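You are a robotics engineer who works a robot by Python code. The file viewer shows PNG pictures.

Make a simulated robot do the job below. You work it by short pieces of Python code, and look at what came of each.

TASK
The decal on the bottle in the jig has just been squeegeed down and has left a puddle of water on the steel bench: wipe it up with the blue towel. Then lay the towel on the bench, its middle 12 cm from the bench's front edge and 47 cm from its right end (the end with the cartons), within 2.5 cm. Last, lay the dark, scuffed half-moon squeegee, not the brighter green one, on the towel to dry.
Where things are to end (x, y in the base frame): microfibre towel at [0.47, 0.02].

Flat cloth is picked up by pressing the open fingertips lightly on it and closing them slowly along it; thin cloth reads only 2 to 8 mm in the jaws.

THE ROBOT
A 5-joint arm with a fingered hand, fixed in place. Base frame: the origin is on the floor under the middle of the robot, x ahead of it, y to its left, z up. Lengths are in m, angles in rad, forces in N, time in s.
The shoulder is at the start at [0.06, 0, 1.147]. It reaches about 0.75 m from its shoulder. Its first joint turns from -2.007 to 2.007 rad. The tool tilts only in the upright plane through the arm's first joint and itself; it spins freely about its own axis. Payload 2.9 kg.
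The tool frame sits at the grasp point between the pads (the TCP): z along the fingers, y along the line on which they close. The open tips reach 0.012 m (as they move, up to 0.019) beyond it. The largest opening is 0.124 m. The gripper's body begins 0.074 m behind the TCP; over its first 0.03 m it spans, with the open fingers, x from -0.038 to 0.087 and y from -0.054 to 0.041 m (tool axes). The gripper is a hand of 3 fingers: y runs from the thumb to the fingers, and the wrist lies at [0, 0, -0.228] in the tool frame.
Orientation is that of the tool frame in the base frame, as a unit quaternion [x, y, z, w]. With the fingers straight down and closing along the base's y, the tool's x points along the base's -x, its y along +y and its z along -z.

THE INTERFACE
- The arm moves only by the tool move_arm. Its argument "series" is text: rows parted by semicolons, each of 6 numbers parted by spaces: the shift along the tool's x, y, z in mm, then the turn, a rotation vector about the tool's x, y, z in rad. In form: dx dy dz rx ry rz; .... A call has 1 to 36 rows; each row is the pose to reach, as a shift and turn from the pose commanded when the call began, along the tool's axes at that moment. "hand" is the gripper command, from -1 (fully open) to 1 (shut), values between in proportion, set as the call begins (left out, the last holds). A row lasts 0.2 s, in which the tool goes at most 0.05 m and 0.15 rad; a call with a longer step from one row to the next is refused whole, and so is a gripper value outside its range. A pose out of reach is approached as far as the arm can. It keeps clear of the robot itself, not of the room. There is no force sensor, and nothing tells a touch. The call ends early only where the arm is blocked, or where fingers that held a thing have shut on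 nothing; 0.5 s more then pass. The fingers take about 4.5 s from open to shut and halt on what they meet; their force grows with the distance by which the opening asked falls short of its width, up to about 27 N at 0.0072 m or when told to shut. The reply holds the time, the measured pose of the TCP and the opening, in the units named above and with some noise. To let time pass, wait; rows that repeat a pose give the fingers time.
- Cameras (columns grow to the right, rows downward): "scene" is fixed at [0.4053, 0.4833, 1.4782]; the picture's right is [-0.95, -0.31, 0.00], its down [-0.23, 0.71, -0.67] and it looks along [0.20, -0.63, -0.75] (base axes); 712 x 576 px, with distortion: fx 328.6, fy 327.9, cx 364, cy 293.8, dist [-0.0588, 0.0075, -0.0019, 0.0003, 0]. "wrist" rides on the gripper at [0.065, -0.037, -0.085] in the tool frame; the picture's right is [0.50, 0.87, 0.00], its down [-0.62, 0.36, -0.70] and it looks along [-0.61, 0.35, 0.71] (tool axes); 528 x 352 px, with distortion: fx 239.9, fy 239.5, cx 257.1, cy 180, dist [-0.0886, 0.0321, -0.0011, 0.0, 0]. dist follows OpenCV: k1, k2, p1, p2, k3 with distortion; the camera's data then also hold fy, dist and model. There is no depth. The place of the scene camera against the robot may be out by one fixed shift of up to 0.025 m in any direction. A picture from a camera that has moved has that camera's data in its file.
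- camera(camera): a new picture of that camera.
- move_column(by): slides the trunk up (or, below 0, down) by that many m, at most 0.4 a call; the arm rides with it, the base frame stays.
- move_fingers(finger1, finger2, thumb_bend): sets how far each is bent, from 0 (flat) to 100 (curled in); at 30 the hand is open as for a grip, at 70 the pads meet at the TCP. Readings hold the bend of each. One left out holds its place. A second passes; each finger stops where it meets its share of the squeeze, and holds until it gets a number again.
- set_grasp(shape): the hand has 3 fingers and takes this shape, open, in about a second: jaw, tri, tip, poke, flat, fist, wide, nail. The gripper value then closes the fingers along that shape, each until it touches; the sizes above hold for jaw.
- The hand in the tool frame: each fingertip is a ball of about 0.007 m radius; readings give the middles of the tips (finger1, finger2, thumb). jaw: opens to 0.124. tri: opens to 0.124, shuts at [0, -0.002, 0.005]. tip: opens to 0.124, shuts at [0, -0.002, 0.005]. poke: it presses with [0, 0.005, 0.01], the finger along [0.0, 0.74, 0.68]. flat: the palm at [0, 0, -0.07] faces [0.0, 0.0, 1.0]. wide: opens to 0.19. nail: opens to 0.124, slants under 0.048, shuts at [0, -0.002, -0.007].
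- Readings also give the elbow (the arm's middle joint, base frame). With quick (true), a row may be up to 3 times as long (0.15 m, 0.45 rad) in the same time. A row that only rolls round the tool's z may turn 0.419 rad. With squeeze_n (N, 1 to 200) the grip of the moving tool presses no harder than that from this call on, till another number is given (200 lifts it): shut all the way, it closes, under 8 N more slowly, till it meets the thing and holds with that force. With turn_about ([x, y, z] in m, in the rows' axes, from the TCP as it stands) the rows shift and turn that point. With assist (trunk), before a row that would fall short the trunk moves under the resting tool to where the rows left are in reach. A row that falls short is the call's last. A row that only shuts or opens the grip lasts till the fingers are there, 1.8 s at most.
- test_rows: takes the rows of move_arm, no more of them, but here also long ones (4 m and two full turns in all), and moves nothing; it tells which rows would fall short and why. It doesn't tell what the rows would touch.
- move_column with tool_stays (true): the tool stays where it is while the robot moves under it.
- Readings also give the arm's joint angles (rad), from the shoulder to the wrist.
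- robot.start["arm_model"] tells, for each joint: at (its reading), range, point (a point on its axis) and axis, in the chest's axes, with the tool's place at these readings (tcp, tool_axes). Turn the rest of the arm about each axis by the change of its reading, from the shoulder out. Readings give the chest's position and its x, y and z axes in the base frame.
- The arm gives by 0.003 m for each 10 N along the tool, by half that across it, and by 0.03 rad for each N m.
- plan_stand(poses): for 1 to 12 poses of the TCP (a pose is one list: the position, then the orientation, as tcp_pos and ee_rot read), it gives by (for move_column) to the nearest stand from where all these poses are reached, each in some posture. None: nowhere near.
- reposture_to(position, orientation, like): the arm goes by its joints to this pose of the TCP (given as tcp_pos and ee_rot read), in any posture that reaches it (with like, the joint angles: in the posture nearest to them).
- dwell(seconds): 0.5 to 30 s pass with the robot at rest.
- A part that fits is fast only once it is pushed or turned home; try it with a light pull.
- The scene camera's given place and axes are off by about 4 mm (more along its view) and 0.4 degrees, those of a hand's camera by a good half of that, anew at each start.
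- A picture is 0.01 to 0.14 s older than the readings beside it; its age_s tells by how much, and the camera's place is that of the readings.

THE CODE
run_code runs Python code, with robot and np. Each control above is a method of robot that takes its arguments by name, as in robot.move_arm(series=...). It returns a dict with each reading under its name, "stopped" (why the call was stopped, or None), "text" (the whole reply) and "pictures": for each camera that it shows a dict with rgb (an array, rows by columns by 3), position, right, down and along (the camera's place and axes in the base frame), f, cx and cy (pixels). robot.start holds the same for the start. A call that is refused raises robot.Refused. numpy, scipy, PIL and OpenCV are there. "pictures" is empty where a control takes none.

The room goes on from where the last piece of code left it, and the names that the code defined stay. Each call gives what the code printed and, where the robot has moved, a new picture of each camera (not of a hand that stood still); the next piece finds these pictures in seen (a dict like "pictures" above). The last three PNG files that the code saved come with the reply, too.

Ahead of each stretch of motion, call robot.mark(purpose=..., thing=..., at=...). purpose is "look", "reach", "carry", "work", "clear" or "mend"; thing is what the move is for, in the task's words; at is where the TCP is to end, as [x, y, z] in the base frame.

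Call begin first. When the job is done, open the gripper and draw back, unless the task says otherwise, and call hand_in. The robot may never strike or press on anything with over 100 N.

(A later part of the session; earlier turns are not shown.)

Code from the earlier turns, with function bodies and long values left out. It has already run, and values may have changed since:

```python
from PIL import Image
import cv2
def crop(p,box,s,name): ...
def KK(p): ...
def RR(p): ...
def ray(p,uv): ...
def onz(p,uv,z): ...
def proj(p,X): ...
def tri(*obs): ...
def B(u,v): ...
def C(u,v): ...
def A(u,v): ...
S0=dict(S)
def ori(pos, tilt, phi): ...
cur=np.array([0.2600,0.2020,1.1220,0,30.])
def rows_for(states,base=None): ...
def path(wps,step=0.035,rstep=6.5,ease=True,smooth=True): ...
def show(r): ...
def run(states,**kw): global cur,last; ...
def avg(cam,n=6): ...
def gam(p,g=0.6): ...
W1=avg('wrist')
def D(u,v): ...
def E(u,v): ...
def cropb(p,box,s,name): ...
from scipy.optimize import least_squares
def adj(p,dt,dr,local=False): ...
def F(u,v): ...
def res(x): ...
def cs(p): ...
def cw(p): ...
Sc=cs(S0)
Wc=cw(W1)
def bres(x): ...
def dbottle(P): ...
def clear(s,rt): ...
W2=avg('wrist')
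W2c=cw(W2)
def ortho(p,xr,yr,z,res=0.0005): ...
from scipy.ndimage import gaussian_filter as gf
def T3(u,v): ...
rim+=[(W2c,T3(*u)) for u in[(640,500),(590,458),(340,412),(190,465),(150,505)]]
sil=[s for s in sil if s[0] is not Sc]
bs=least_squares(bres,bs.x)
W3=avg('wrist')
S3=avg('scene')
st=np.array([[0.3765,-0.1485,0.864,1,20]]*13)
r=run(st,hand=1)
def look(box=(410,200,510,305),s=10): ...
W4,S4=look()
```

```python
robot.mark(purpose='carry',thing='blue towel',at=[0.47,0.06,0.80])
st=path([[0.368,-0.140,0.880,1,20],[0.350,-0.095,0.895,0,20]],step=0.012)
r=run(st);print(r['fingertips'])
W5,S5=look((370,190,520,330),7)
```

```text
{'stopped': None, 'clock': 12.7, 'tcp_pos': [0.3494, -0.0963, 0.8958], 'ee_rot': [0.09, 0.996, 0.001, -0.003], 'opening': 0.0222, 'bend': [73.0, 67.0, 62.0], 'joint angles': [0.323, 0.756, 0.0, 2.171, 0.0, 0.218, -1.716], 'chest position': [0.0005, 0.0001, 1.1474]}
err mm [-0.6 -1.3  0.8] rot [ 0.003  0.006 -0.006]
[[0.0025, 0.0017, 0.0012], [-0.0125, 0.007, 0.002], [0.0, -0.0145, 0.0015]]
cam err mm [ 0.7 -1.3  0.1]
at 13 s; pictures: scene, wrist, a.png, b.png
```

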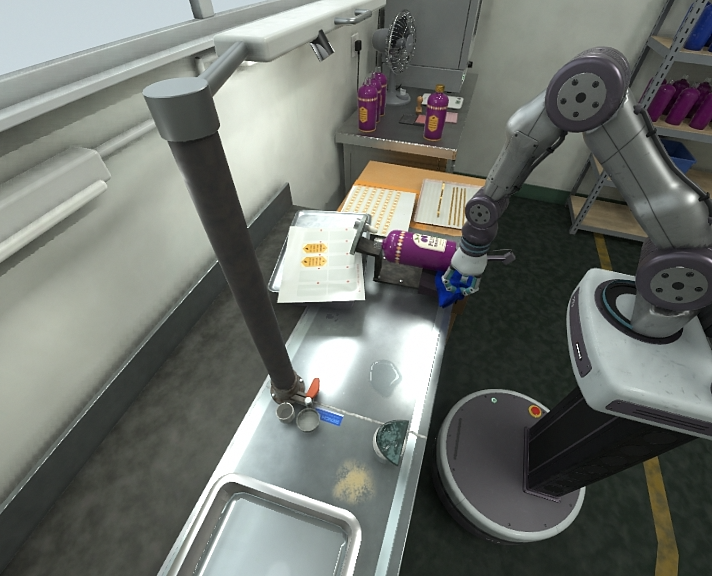

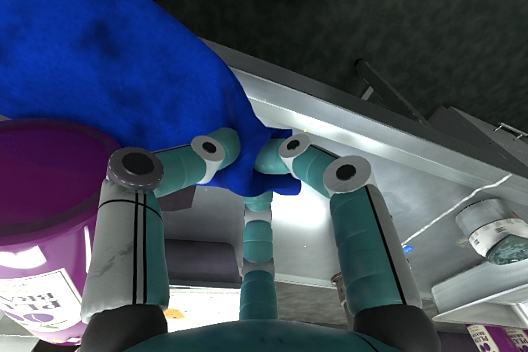

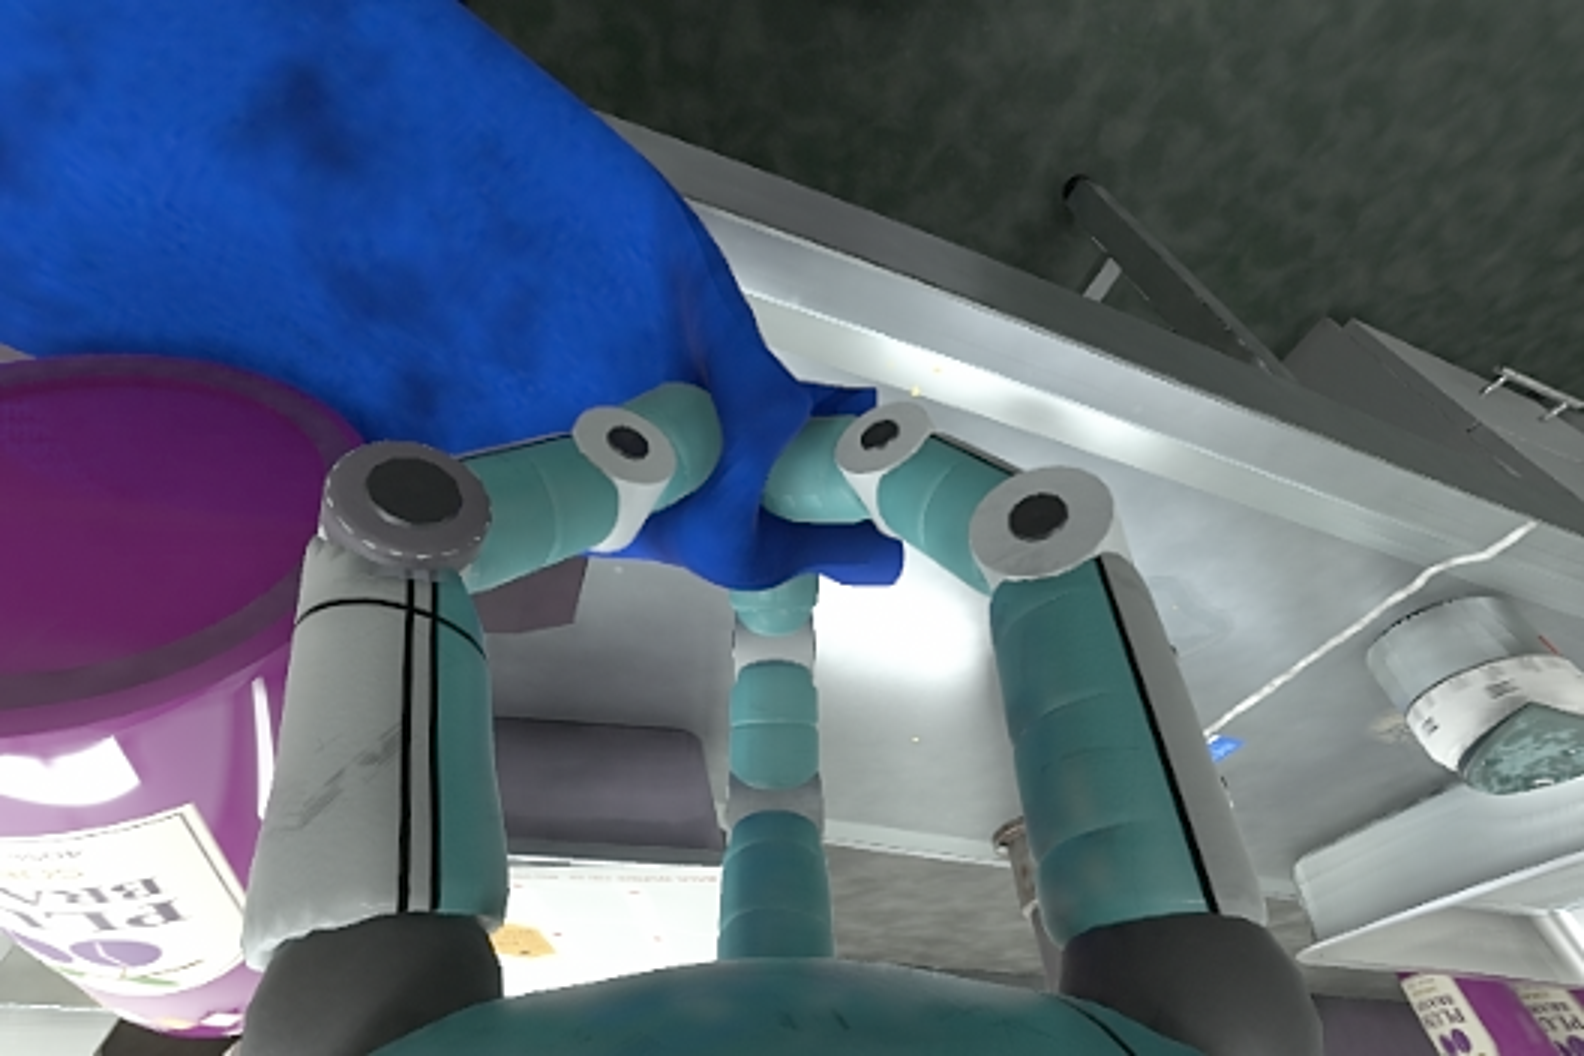

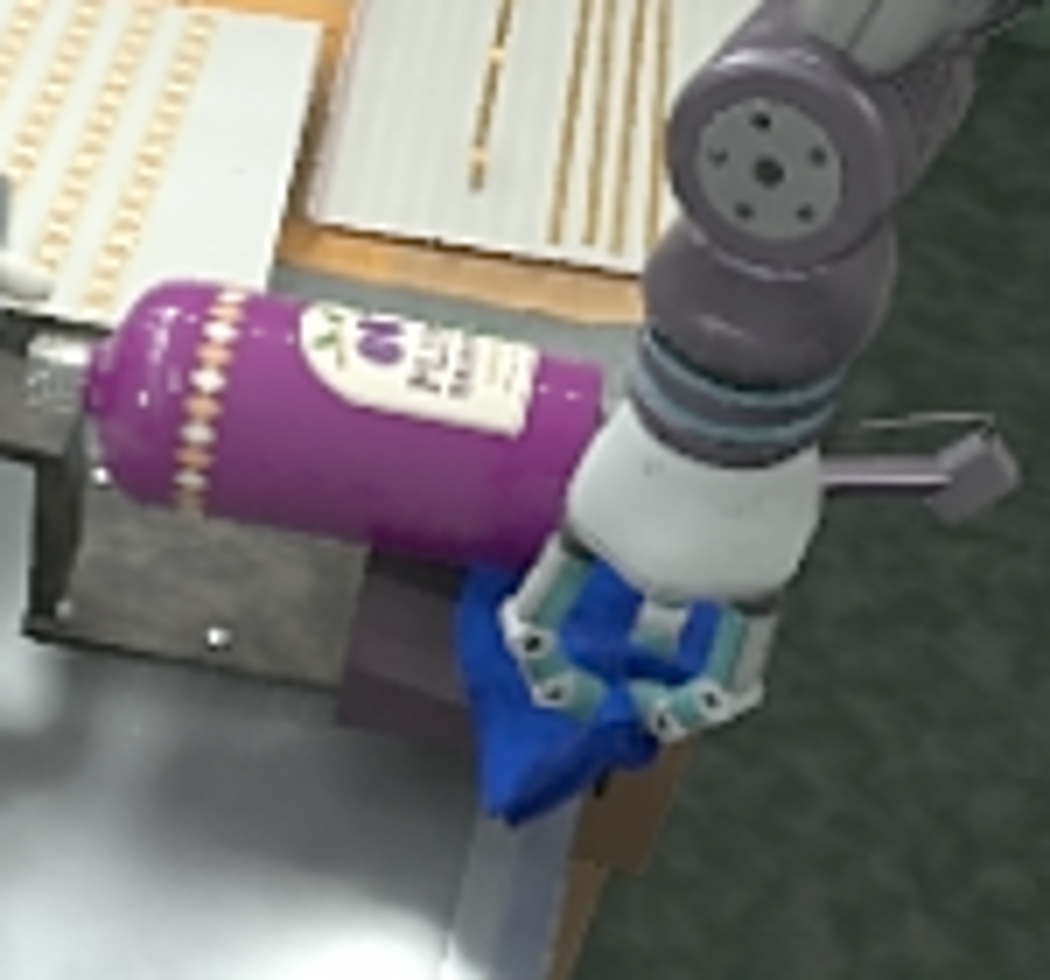

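```python
S5=avg('scene',16);W5=avg('wrist',10)
def cropL(p,box,s,name,g=0.6):
    a=255*(np.asarray(p['rgb'])[box[1]:box[3],box[0]:box[2]].astype(np.float32)/255)**g
    a=cv2.resize(a,None,fx=s,fy=s,interpolation=cv2.INTER_LANCZOS4)
    im=Image.fromarray(np.clip(a,0,255).astype(np.uint8))
    if name: im.save(name)
    return im
cropL(S5,(345,200,485,315),10,'a.png');cropL(S0,(345,200,485,315),10,'b.png');cropL(W1,(300,180,400,290),10,'c.png',0.5)
```

```text
at 13 s; pictures: a.png, b.png, c.png
```

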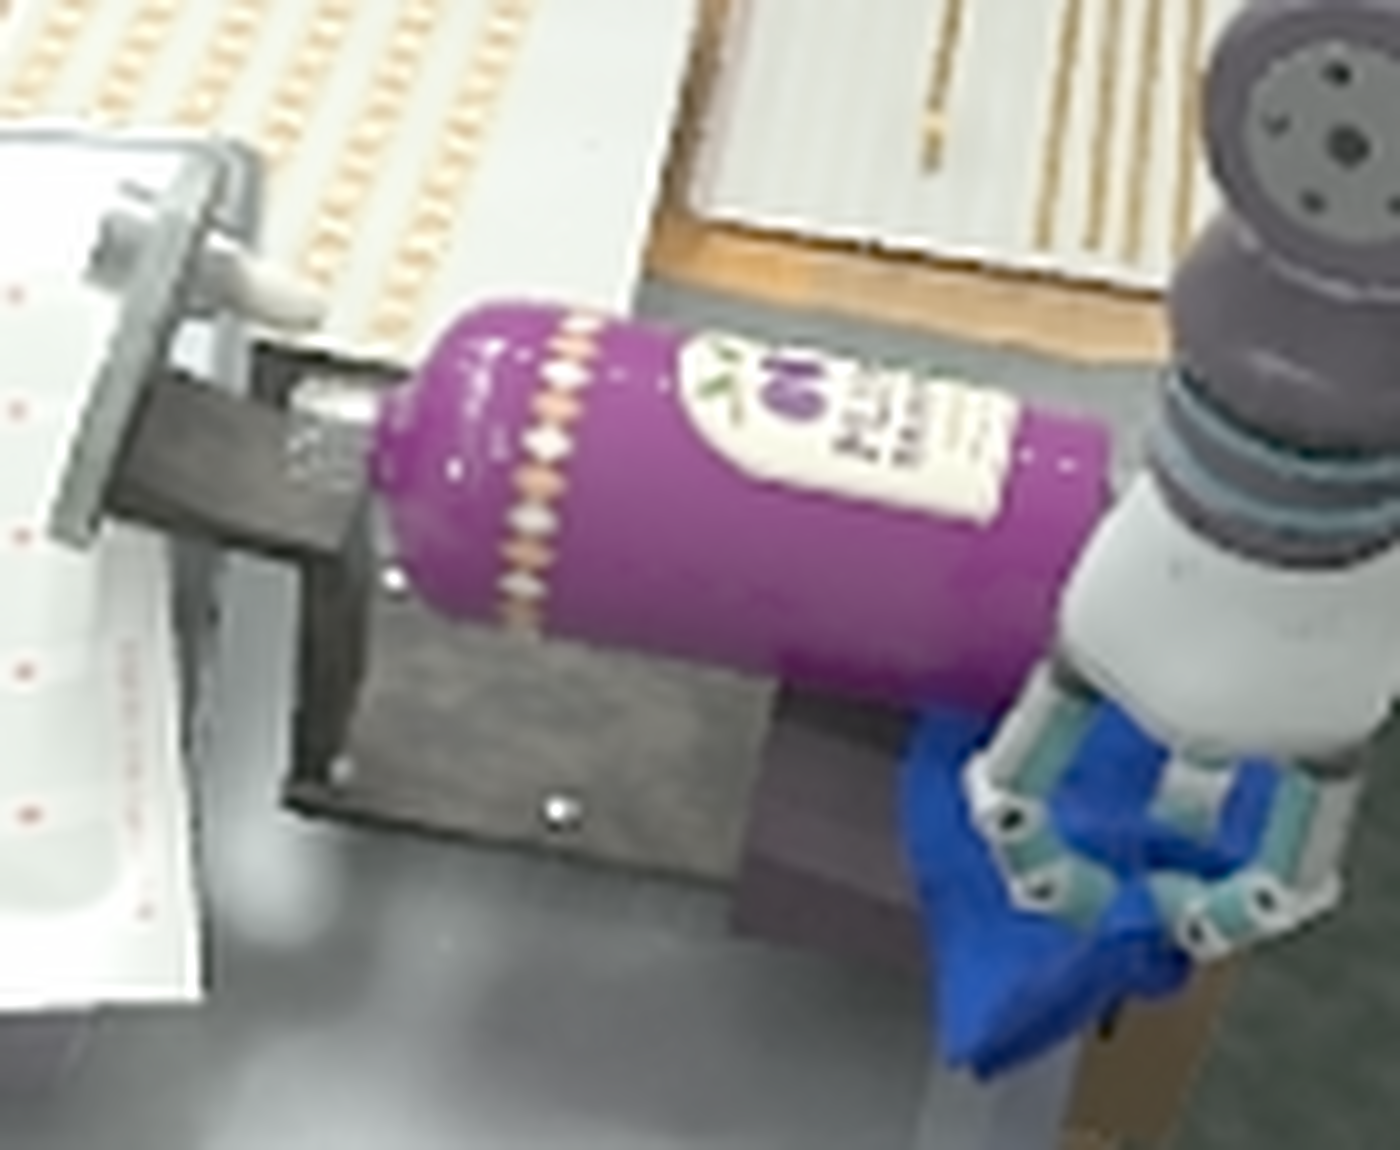

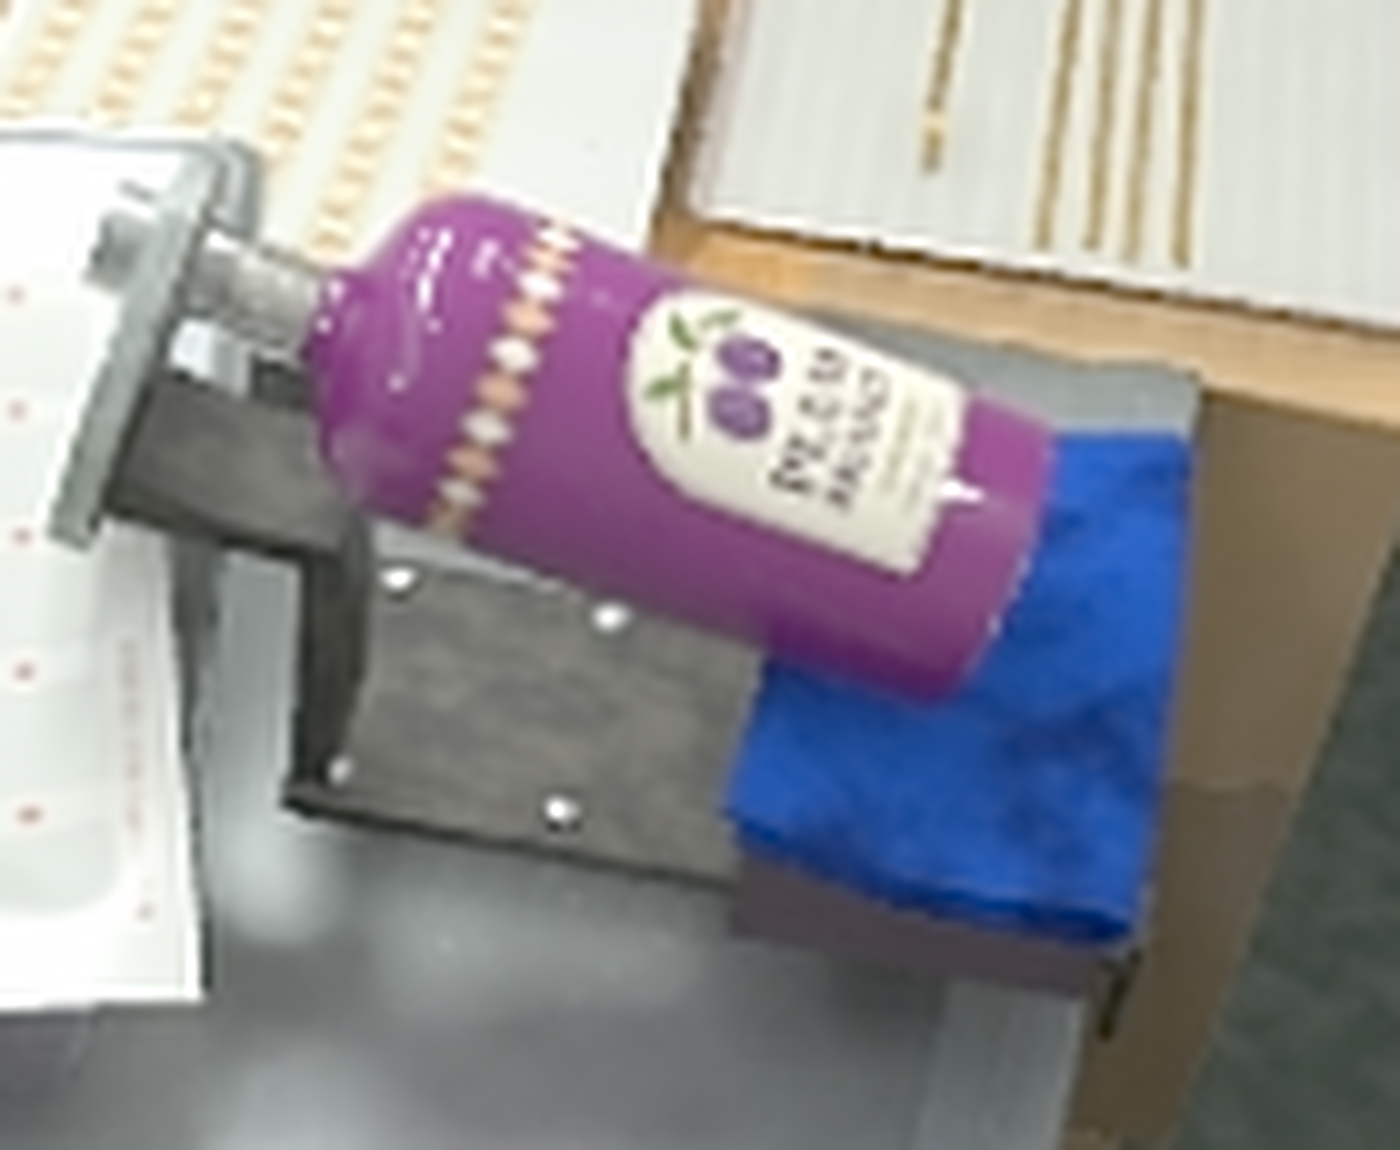

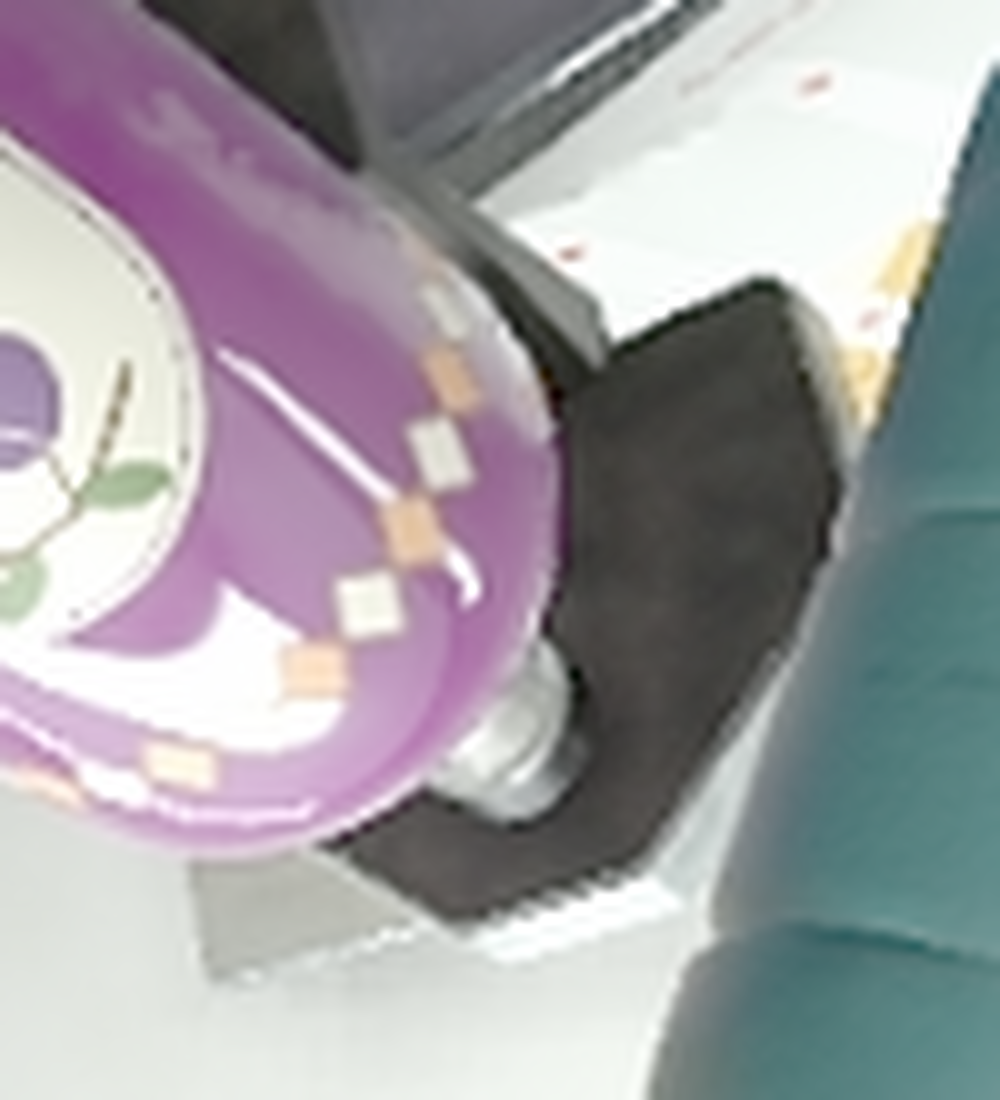

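```python
def H(u,v):return(345+u/10-.5,200+v/10-.5)
def J(u,v):return(300+u/10-.5,180+v/10-.5)
S5c=cs(S5);W5c=cw(W5);W4c=cw(W4);W3c=cw(W3)
print('label c1 now',tri((S5c,H(992,522)),(W5c,T3(192,803))))
print('label c1 before',tri((Sc,H(915,574)),(Wc,D(716,711)),(W2c,T3(601,725))))
print('plate corner',tri((Sc,H(85,548)),(Wc,J(775,275))))
print('arm/plate',tri((Sc,H(108,485)),(Wc,J(565,395))),tri((Sc,H(100,515)),(Wc,J(608,365))))
print('neck mouth',tri((Sc,H(232,283)),(Wc,J(505,745))))
print('pad corner',tri((Sc,E(985,905)),(Wc,D(557,90)),(W2c,T3(880,208)),(W4c,T3(945,272))))
print('pad back-left bottom/top',tri((S5c,H(728,928)),(W5c,T3(575,622))))
for z in (0.845,0.85,0.855): print(z,onz(W4c,T3(970,336),z).round(4),onz(W4c,T3(886,334),z).round(4),onz(S5c,H(742,850),z).round(4),onz(S5c,H(755,790),z).round(4),onz(S5c,H(772,715),z).round(4))
def ony(p,uv,y):
    o,d=ray(p,uv);return o+d*(y-o[1])/d[1]
for n,uv in [('peg tip',(325,315)),('peg base',(228,280)),('plate',(195,265)),('neck0 mouth',(228,282)),('neck0 base',(312,315)),('neck mouth',(290,425)),('neck base',(375,435))]:
    print(n,[ony(Sc,H(*uv),y).round(4) for y in(-0.185,-0.195)])
for n,uv in [('arm near front',(335,550)),('arm near back',(108,485)),('arm far back',(160,372)),('arm far',(300,410))]:
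    print(n,[ony(Sc,H(*uv),y).round(4) for y in(-0.165,-0.175,-0.215,-0.225)])
bs0=bs.x.copy()
sil=[(S5c,H(*u)) for u in[(560,640),(700,668),(850,697),(620,316),(800,357),(1060,412)]]+[(W5c,T3(*u)) for u in[(283,665),(262,800)]]
rim=[(W5c,T3(*u)) for u in[(10,362),(110,353),(220,362),(310,397),(360,438)]]+[(S5c,H(*u)) for u in[(1110,440),(1110,490)]]
b2=least_squares(bres,[0.378,-0.195,0.9,0,0.05,0.041]);print(b2.x.round(4),b2.fun.round(1))
```

```text
label c1 now (array([ 0.4048, -0.1698,  0.9348]), [0.0004, 0.0004])
label c1 before (array([ 0.42  , -0.1597,  0.9225]), [0.0, 0.0003, 0.0003])
plate corner (array([ 0.6275, -0.1337,  0.8941]), [0.0013, 0.0013])
arm/plate (array([ 0.633 , -0.1687,  0.8919]), [0.0034, 0.0034]) (array([ 0.6324, -0.1601,  0.8897]), [0.0042, 0.0042])
neck mouth (array([ 0.6037, -0.1834,  0.9525]), [0.0016, 0.0016])
pad corner (array([ 0.3524, -0.1277,  0.8206]), [0.0021, 0.0004, 0.0006, 0.0023])
pad back-left bottom/top (array([ 0.4499, -0.1152,  0.842 ]), [0.0091, 0.0091])
0.845 [ 0.3539 -0.1289  0.845 ] [ 0.3585 -0.1419  0.845 ] [ 0.4471 -0.1296  0.845 ] [ 0.4482 -0.1523  0.845 ] [ 0.4494 -0.1817  0.845 ]
0.85 [ 0.3518 -0.1312  0.85  ] [ 0.3561 -0.1436  0.85  ] [ 0.4468 -0.1248  0.85  ] [ 0.4478 -0.1472  0.85  ] [ 0.449  -0.1764  0.85  ]
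0.855 [ 0.3496 -0.1335  0.855 ] [ 0.3538 -0.1453  0.855 ] [ 0.4465 -0.1199  0.855 ] [ 0.4475 -0.1421  0.855 ] [ 0.4487 -0.1711  0.855 ]
peg tip [array([ 0.5795, -0.185 ,  0.945 ]), array([ 0.5821, -0.195 ,  0.9371])]
peg base [array([ 0.6055, -0.185 ,  0.9499]), array([ 0.6085, -0.195 ,  0.9421])]
plate [array([ 0.6144, -0.185 ,  0.9525]), array([ 0.6175, -0.195 ,  0.9448])]
neck0 mouth [array([ 0.6055, -0.185 ,  0.9493]), array([ 0.6085, -0.195 ,  0.9415])]
neck0 base [array([ 0.5829, -0.185 ,  0.9442]), array([ 0.5856, -0.195 ,  0.9363])]
neck mouth [array([ 0.5877, -0.185 ,  0.907 ]), array([ 0.5905, -0.195 ,  0.8985])]
neck base [array([ 0.5645, -0.185 ,  0.9095]), array([ 0.5669, -0.195 ,  0.9011])]
arm near front [array([ 0.5687, -0.165 ,  0.8851]), array([ 0.5712, -0.175 ,  0.876 ]), array([ 0.5814, -0.215 ,  0.8398]), array([ 0.5839, -0.225 ,  0.8308])]
arm near back [array([ 0.6319, -0.165 ,  0.8908]), array([ 0.6354, -0.175 ,  0.8818]), array([ 0.6495, -0.215 ,  0.846 ]), array([ 0.6531, -0.225 ,  0.837 ])]
arm far back [array([ 0.6172, -0.165 ,  0.9323]), array([ 0.6205, -0.175 ,  0.924 ]), array([ 0.6337, -0.215 ,  0.8908]), array([ 0.637 , -0.225 ,  0.8825])]
arm far [array([ 0.5797, -0.165 ,  0.9294]), array([ 0.5824, -0.175 ,  0.921 ]), array([ 0.5932, -0.215 ,  0.8876]), array([ 0.596 , -0.225 ,  0.8793])]
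[ 0.3924 -0.197   0.9009 -0.4132 -0.3599  0.042 ] [ 3.9  2.5  0.8  4.6  1.3 -1.9 -9.7  0.4  6.2  4.8  1.2  2.4  4.4  3.4
  0.5]
at 13 s; pictures: none, as the robot has not moved
```

```python
def purple(p):
    a=np.asarray(p['rgb']).astype(float);R_,G_,B_=a[...,0],a[...,1],a[...,2]
    m=((R_>1.3*G_+3)&(B_>1.3*G_+3)&(R_>0.5*B_)).astype(np.uint8)
    return m
def profile(r,L1,L2,rn=0.014):
    pts=[(0,0),(0,r-0.005)]
    for t in np.linspace(0,np.pi/2,5)[1:]: pts.append((0.005-0.005*np.cos(t),r-0.005+0.005*np.sin(t)))
    for t in np.linspace(0,1.25,9): pts.append((L1+(L2-L1)*np.sin(t)/np.sin(1.25),rn+(r-rn)*(np.cos(t)-np.cos(1.25))/(1-np.cos(1.25))))
    pts.append((L2,0));return np.array(pts)
def sdf2(q,pr):
    a=pr[1:-2];b=pr[2:-1];a=np.vstack([pr[0],a]);b=np.vstack([pr[1],b])
    e=b-a;n=np.c_[-e[:,1],e[:,0]];n/=np.linalg.norm(n,axis=1)[:,None]
    return np.max(q@n.T-np.sum(a*n,1),axis=-1)
def axis_of(x):
    a=np.array([1,x[3],x[4]]);return a/np.linalg.norm(a)
def silres(x,shape,rays):
    c=x[:3];a=axis_of(x);pr=profile(*shape)
    O=np.array([r[0] for r in rays]);Dd=np.array([r[1] for r in rays])
    t0=np.sum((c+0.09*a-O)*Dd,1);T=t0[:,None]+np.linspace(-0.12,0.12,961)
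    P=O[:,None]+T[...,None]*Dd[:,None]-c;s=P@a;rad=np.linalg.norm(P-s[...,None]*a,axis=-1)
    return sdf2(np.stack([s,rad],-1),pr).min(1)*1000
def overlay(p,x,shape,box,s,name,g=0.6,extra=None):
    im=np.array(cropL(p,box,s,None,g));c=x[:3];a=axis_of(x);u=np.cross(a,[0,1,0]);u/=np.linalg.norm(u);v=np.cross(a,u)
    th=np.linspace(0,2*np.pi,80);r=shape[0]
    for ss,rr in [(0.0015,r-0.0015),(0.05,r),(0.1,r),(shape[1],r),(shape[2],0.0135),(0.211,0.0135)]:
        P=c+ss*a+rr*(np.outer(np.cos(th),u)+np.outer(np.sin(th),v))
        q=(proj(p,P)+.5-box[:2])*s
        cv2.polylines(im,[q.round().astype(np.int32)],False,(0,255,0),1,cv2.LINE_AA)
    if extra is not None:
        for q in (proj(p,extra)+.5-box[:2])*s: cv2.circle(im,tuple(int(v) for v in q),4,(255,0,0),-1)
    Image.fromarray(im).save(name)
obs0=[(Sc,H(*u)) for u in[(440,535),(600,592),(760,648),(880,690),(560,220),(670,265),(830,330),(1000,398),(1053,445),(1040,530),(1005,615),(965,682),(460,193),(410,215),(370,258),(315,420),(335,475),(375,510)]]
obs0+=[(Wc,D(*u)) for u in[(680,560),(770,628),(900,740),(1030,838),(430,853),(527,918),(610,975),(720,1045),(615,520),(560,548),(500,603),(440,685),(405,760),(398,815)]]+[(Wc,J(*u)) for u in[(560,480),(535,640),(430,775),(300,845),(150,848),(510,330)]]
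obs0+=[(W2c,T3(*u)) for u in[(645,620),(618,730),(590,840),(148,600),(172,730),(640,500),(590,458),(340,412),(190,465),(150,505)]]
obs0+=[(W3c,T3(*u)) for u in[(480,533),(560,562),(630,620),(672,700),(672,780),(645,870),(170,565),(90,620),(30,695),(2,780)]]
rays0=[ray(*o) for o in obs0]
f0=least_squares(lambda x:silres(x[:5],x[5:],rays0),[0.402,-0.196,0.898,0.02,0.23,0.041,0.155,0.188],x_scale=[.001]*3+[.01]*2+[.001]*3,loss='soft_l1');print(f0.x.round(4),f0.fun.round(1))
shape=f0.x[5:];x0=f0.x[:5]
obs5=[(S5c,H(*u)) for u in[(560,640),(700,668),(850,697),(620,316),(800,350),(1060,412),(1110,440),(1110,490),(500,298),(450,322),(415,370),(400,555),(440,605)]]+[(W5c,T3(*u)) for u in[(287,665),(265,800),(10,362),(110,353),(220,362),(310,397),(360,438),(170,1035),(100,1012),(40,970)]]
rays5=[ray(*o) for o in obs5]
f5=least_squares(lambda x:silres(x,shape,rays5),[0.382,-0.196,0.898,0.02,0.02],x_scale=[.001]*3+[.01]*2,loss='soft_l1');print(f5.x.round(4),f5.fun.round(1));x5=f5.x
print('mouth0',x0[:3]+0.211*axis_of(x0),'mouth5',x5[:3]+0.211*axis_of(x5))
overlay(S5c,x5,shape,np.array((345,200,485,315)),9,'a.png');overlay(W5c,x5,shape,np.array((0,0,330,352)),3,'b.png');overlay(Wc,x0,shape,np.array((190,110,400,290)),6,'c.png')
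```

```text
[ 0.4011 -0.1972  0.8977  0.0491  0.2436  0.0411  0.1597  0.1804] [ 0.5 -0.1 -1.1 -1.8  2.5  1.7  0.6 -0.3 -1.3 -0.2 -0.3 -0.7  0.7 -0.2
 -0.2  0.8 -1.   0.3 -1.2  0.3  0.5  3.4 -0.8 -0.5  0.1 -0.   0.6  0.9
  1.4  1.2  0.5 -0.1 -0.   0.2 -0.4 -0.3  0.6  1.6 -0.6 -0.3 -0.3  0.2
  0.6  0.2  0.  -0.6 -0.6  0.1  0.3  0.3 -0.3 -0.2 -0.   0.3  0.3 -0.6
 -1.7 -2.3]
[ 3.793e-01 -1.946e-01  9.026e-01 -8.000e-04  2.300e-03] [  2.7   1.9   0.8   0.6   1.2  -1.1  -1.7   0.5  -0.6  -0.5  -0.2  -0.9
   0.5 -21.4 -33.   -0.9  -0.3   0.2  -0.1  -0.2  -0.3   0.7   0.5]
mouth0 [ 0.60586498 -0.18717814  0.94759824] mouth5 [ 0.59031924 -0.19480634  0.9030463 ]
at 13 s; pictures: a.png, b.png, c.png
```

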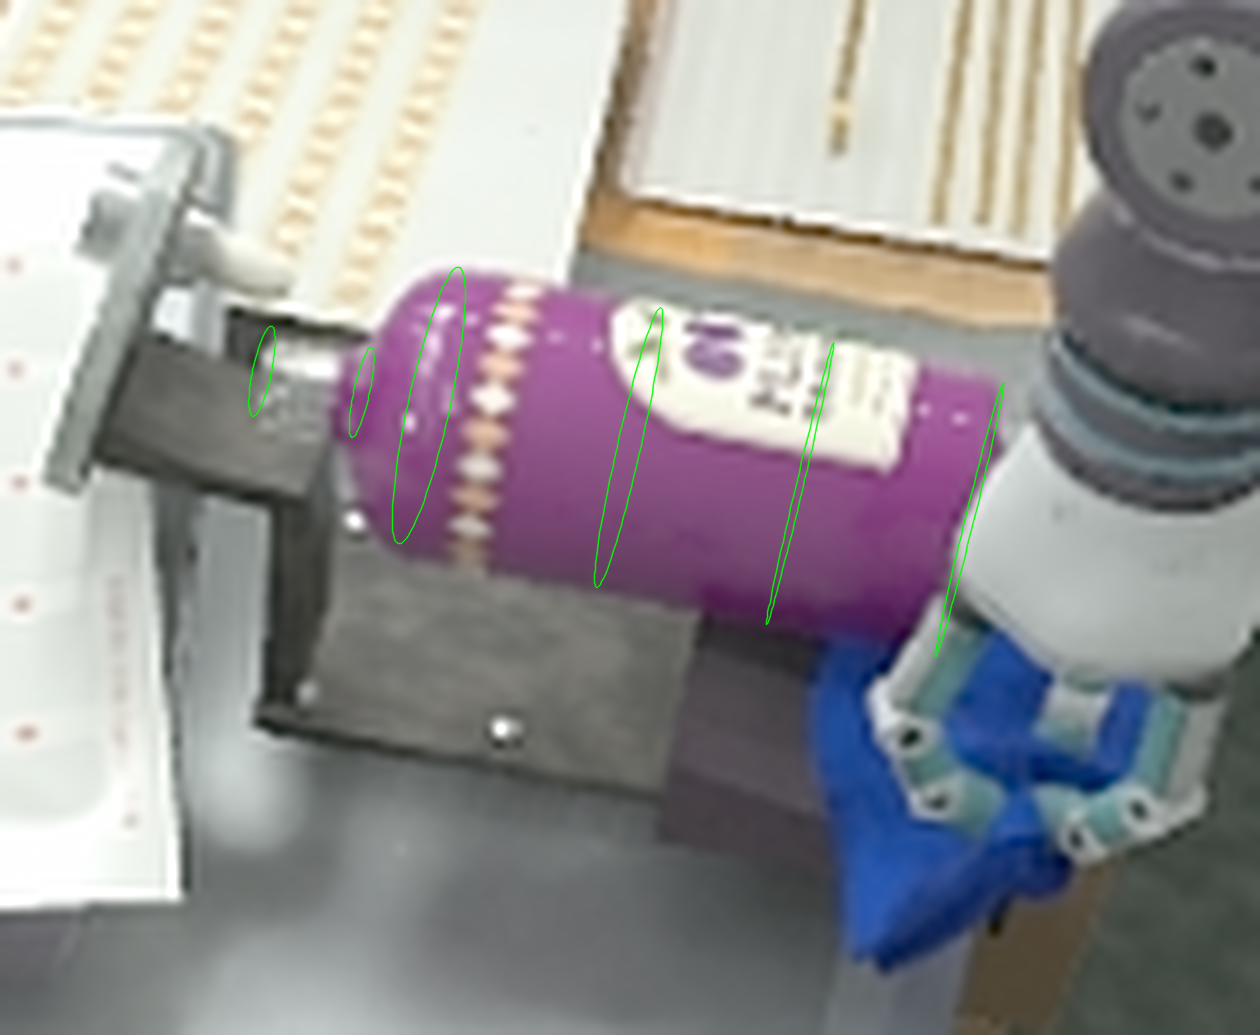

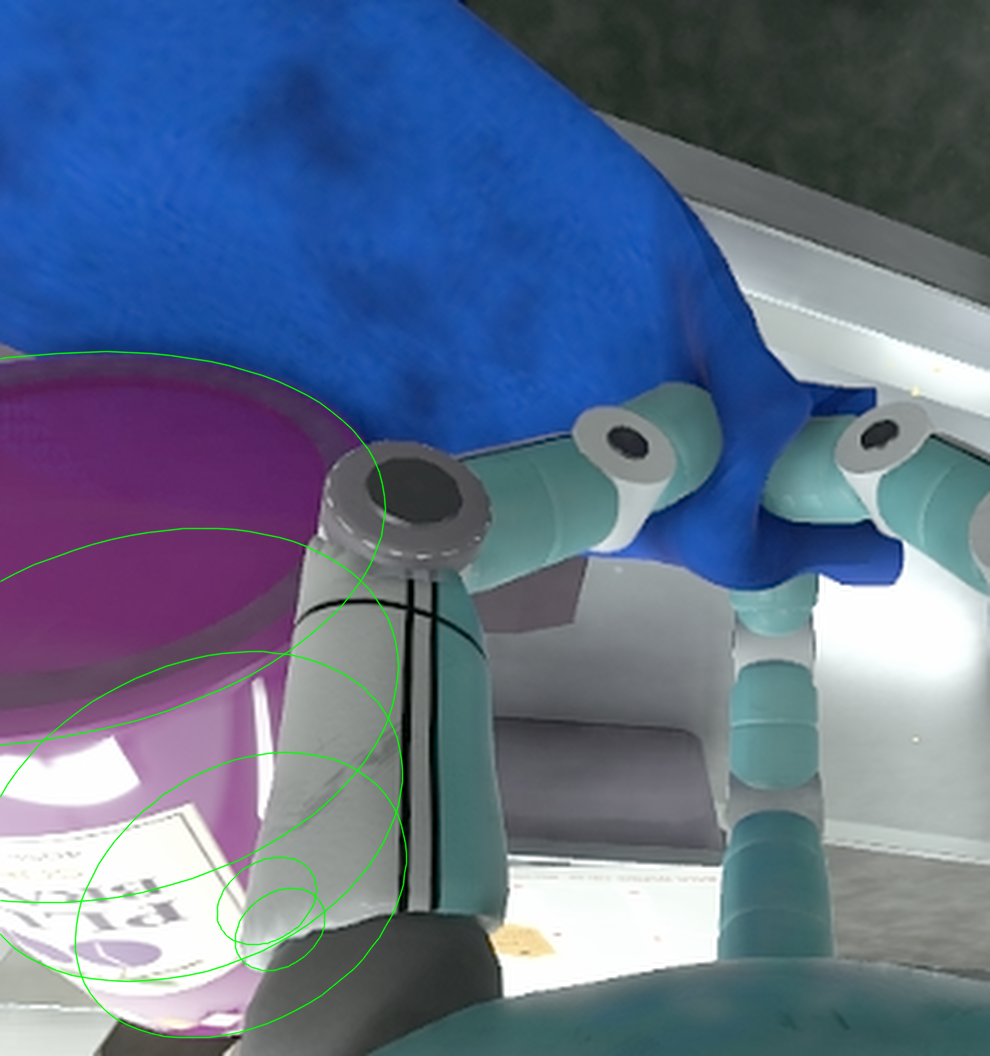

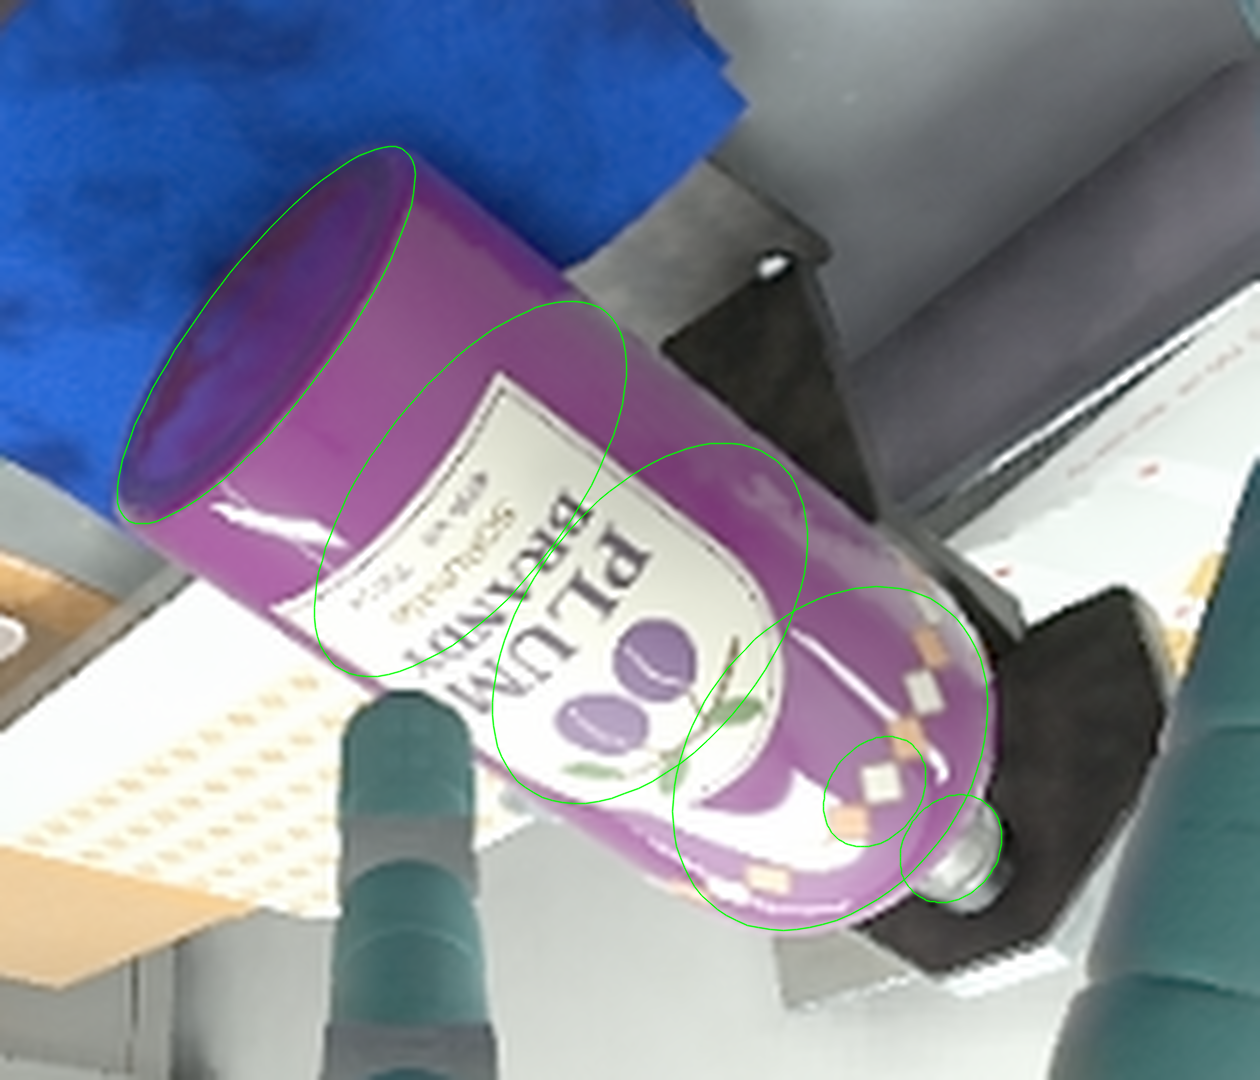

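```python
for z in (0.845,0.858,0.87):
    print(z,'fold',[onz(W5c,T3(*u),z)[:2].round(3) for u in[(770,350),(690,200),(600,110),(460,0),(0,0),(0,347),(35,357),(450,455),(600,555)]])
    print(z,'back edge',[onz(S5c,H(*u),z)[:2].round(3) for u in[(925,705),(903,760),(900,830),(925,950),(965,1072),(1280,770),(1265,870)]])
def grid(im,xr,yr,res):
    im=np.clip(im,0,255).astype(np.uint8).copy()
    for x in np.arange(np.ceil(xr[0]/0.05)*0.05,xr[1],0.05):
        v=int((xr[1]-x)/res);cv2.line(im,(0,v),(im.shape[1],v),(255,255,0),1);cv2.putText(im,'%.2f'%x,(2,v-2),0,0.4,(255,80,0))
    for y in np.arange(np.ceil(yr[0]/0.05)*0.05,yr[1],0.05):
        u=int((yr[1]-y)/res);cv2.line(im,(u,0),(u,im.shape[0]),(255,255,0),1);cv2.putText(im,'%.2f'%y,(u+2,12),0,0.4,(255,80,0))
    return im
xr,yr=(0.26,0.5),(-0.34,-0.04)
Image.fromarray(np.vstack([np.hstack([grid(ortho(gam(q),xr,yr,0.856),xr,yr,0.0005) for q in qq]) for qq in[(W5c,S5c),(W4c,Wc)]])).save('a.png')
```

```text
0.845 fold [array([ 0.354, -0.097]), array([ 0.33, -0.12]), array([ 0.321, -0.139]), array([ 0.312, -0.163]), array([ 0.336, -0.23 ]), array([ 0.408, -0.255]), array([ 0.408, -0.249]), array([ 0.405, -0.159]), array([ 0.427, -0.119])]
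0.845 back edge [array([ 0.411, -0.199]), array([ 0.413, -0.176]), array([ 0.409, -0.15 ]), array([ 0.396, -0.11 ]), array([ 0.38 , -0.073]), array([ 0.316, -0.203]), array([ 0.316, -0.165])]
0.858 fold [array([ 0.347, -0.099]), array([ 0.326, -0.121]), array([ 0.317, -0.137]), array([ 0.309, -0.159]), array([ 0.331, -0.219]), array([ 0.396, -0.242]), array([ 0.396, -0.237]), array([ 0.393, -0.155]), array([ 0.413, -0.119])]
0.858 back edge [array([ 0.41 , -0.184]), array([ 0.413, -0.162]), array([ 0.409, -0.136]), array([ 0.396, -0.097]), array([ 0.381, -0.061]), array([ 0.318, -0.189]), array([ 0.318, -0.151])]
0.87 fold [array([ 0.341, -0.101]), array([ 0.321, -0.121]), array([ 0.314, -0.136]), array([ 0.307, -0.155]), array([ 0.327, -0.21 ]), array([ 0.385, -0.23 ]), array([ 0.385, -0.225]), array([ 0.383, -0.152]), array([ 0.4  , -0.119])]
0.87 back edge [array([ 0.41 , -0.171]), array([ 0.412, -0.149]), array([ 0.409, -0.124]), array([ 0.396, -0.086]), array([ 0.381, -0.051]), array([ 0.319, -0.176]), array([ 0.32 , -0.139])]
at 13 s; pictures: a.png
```

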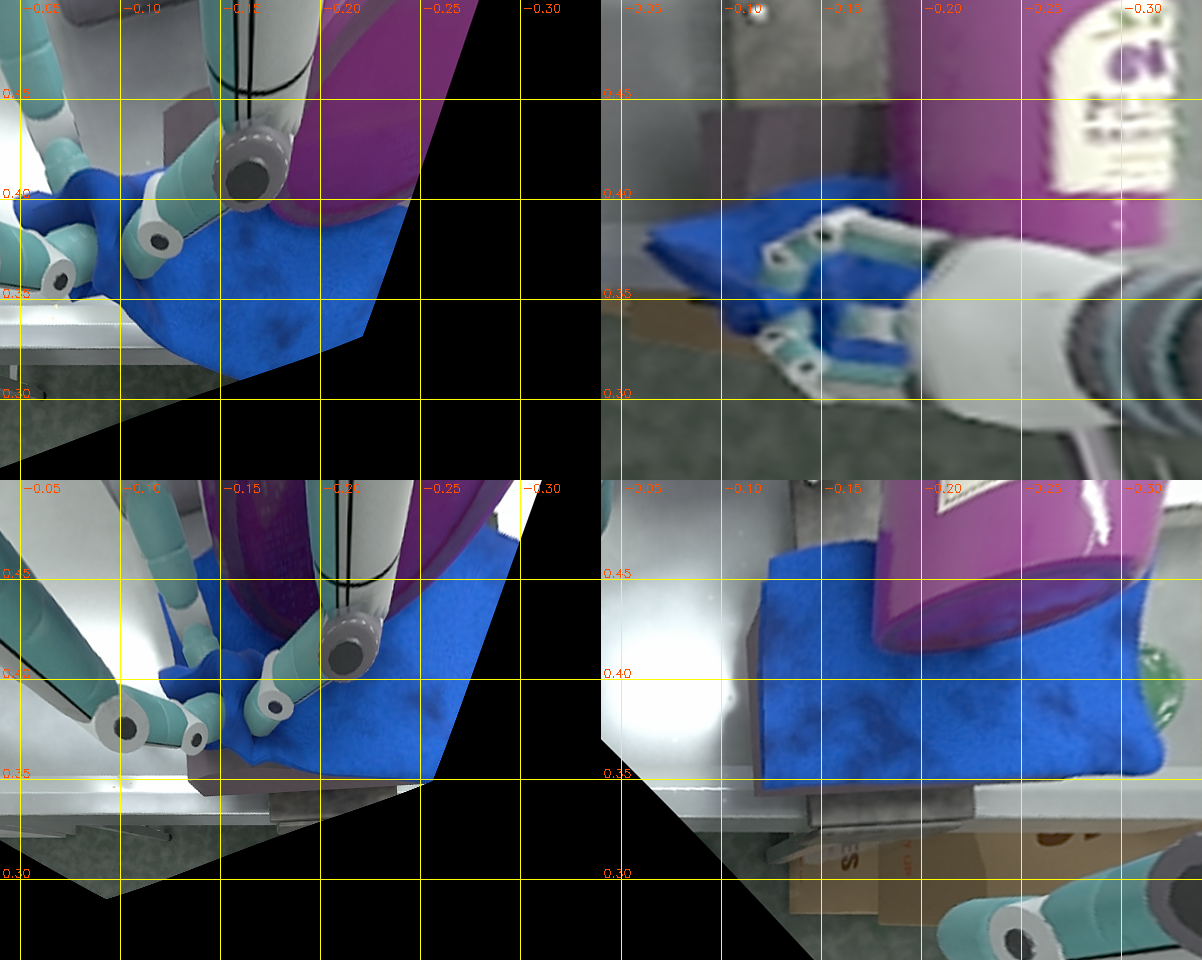

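```python
robot.mark(purpose='mend',thing='blue towel, still under the bottle',at=[0.39,-0.03,0.88])
st=path([[0.370,-0.086,0.889,0,20],[0.387,-0.080,0.884,0,20]],step=0.007)
r=run(st);print(r['fingertips'])
W6=avg('wrist');S6=avg('scene',10)
overlay(cs(S6),x5,shape,np.array((345,200,485,315)),10,'a.png');overlay(cw(W6),x5,shape,np.array((0,0,528,352)),3,'b.png',extra=[[0.4048,-0.1698,0.9348]])
```

```text
{'stopped': None, 'clock': 14.8, 'tcp_pos': [0.3861, -0.0777, 0.8837], 'ee_rot': [0.09, 0.996, 0.001, -0.004], 'opening': 0.0221, 'bend': [73.0, 67.0, 62.0], 'joint angles': [0.241, 0.836, 0.0, 2.014, 0.0, 0.297, -1.634], 'chest position': [0.0007, 0.0002, 1.1474]}
err mm [-0.9  2.3 -0.3] rot [ 0.003  0.008 -0.006]
[[0.0025, 0.0017, 0.0012], [-0.0125, 0.007, 0.002], [0.0, -0.0145, 0.0015]]
at 15 s; pictures: scene, wrist, a.png, b.png
```

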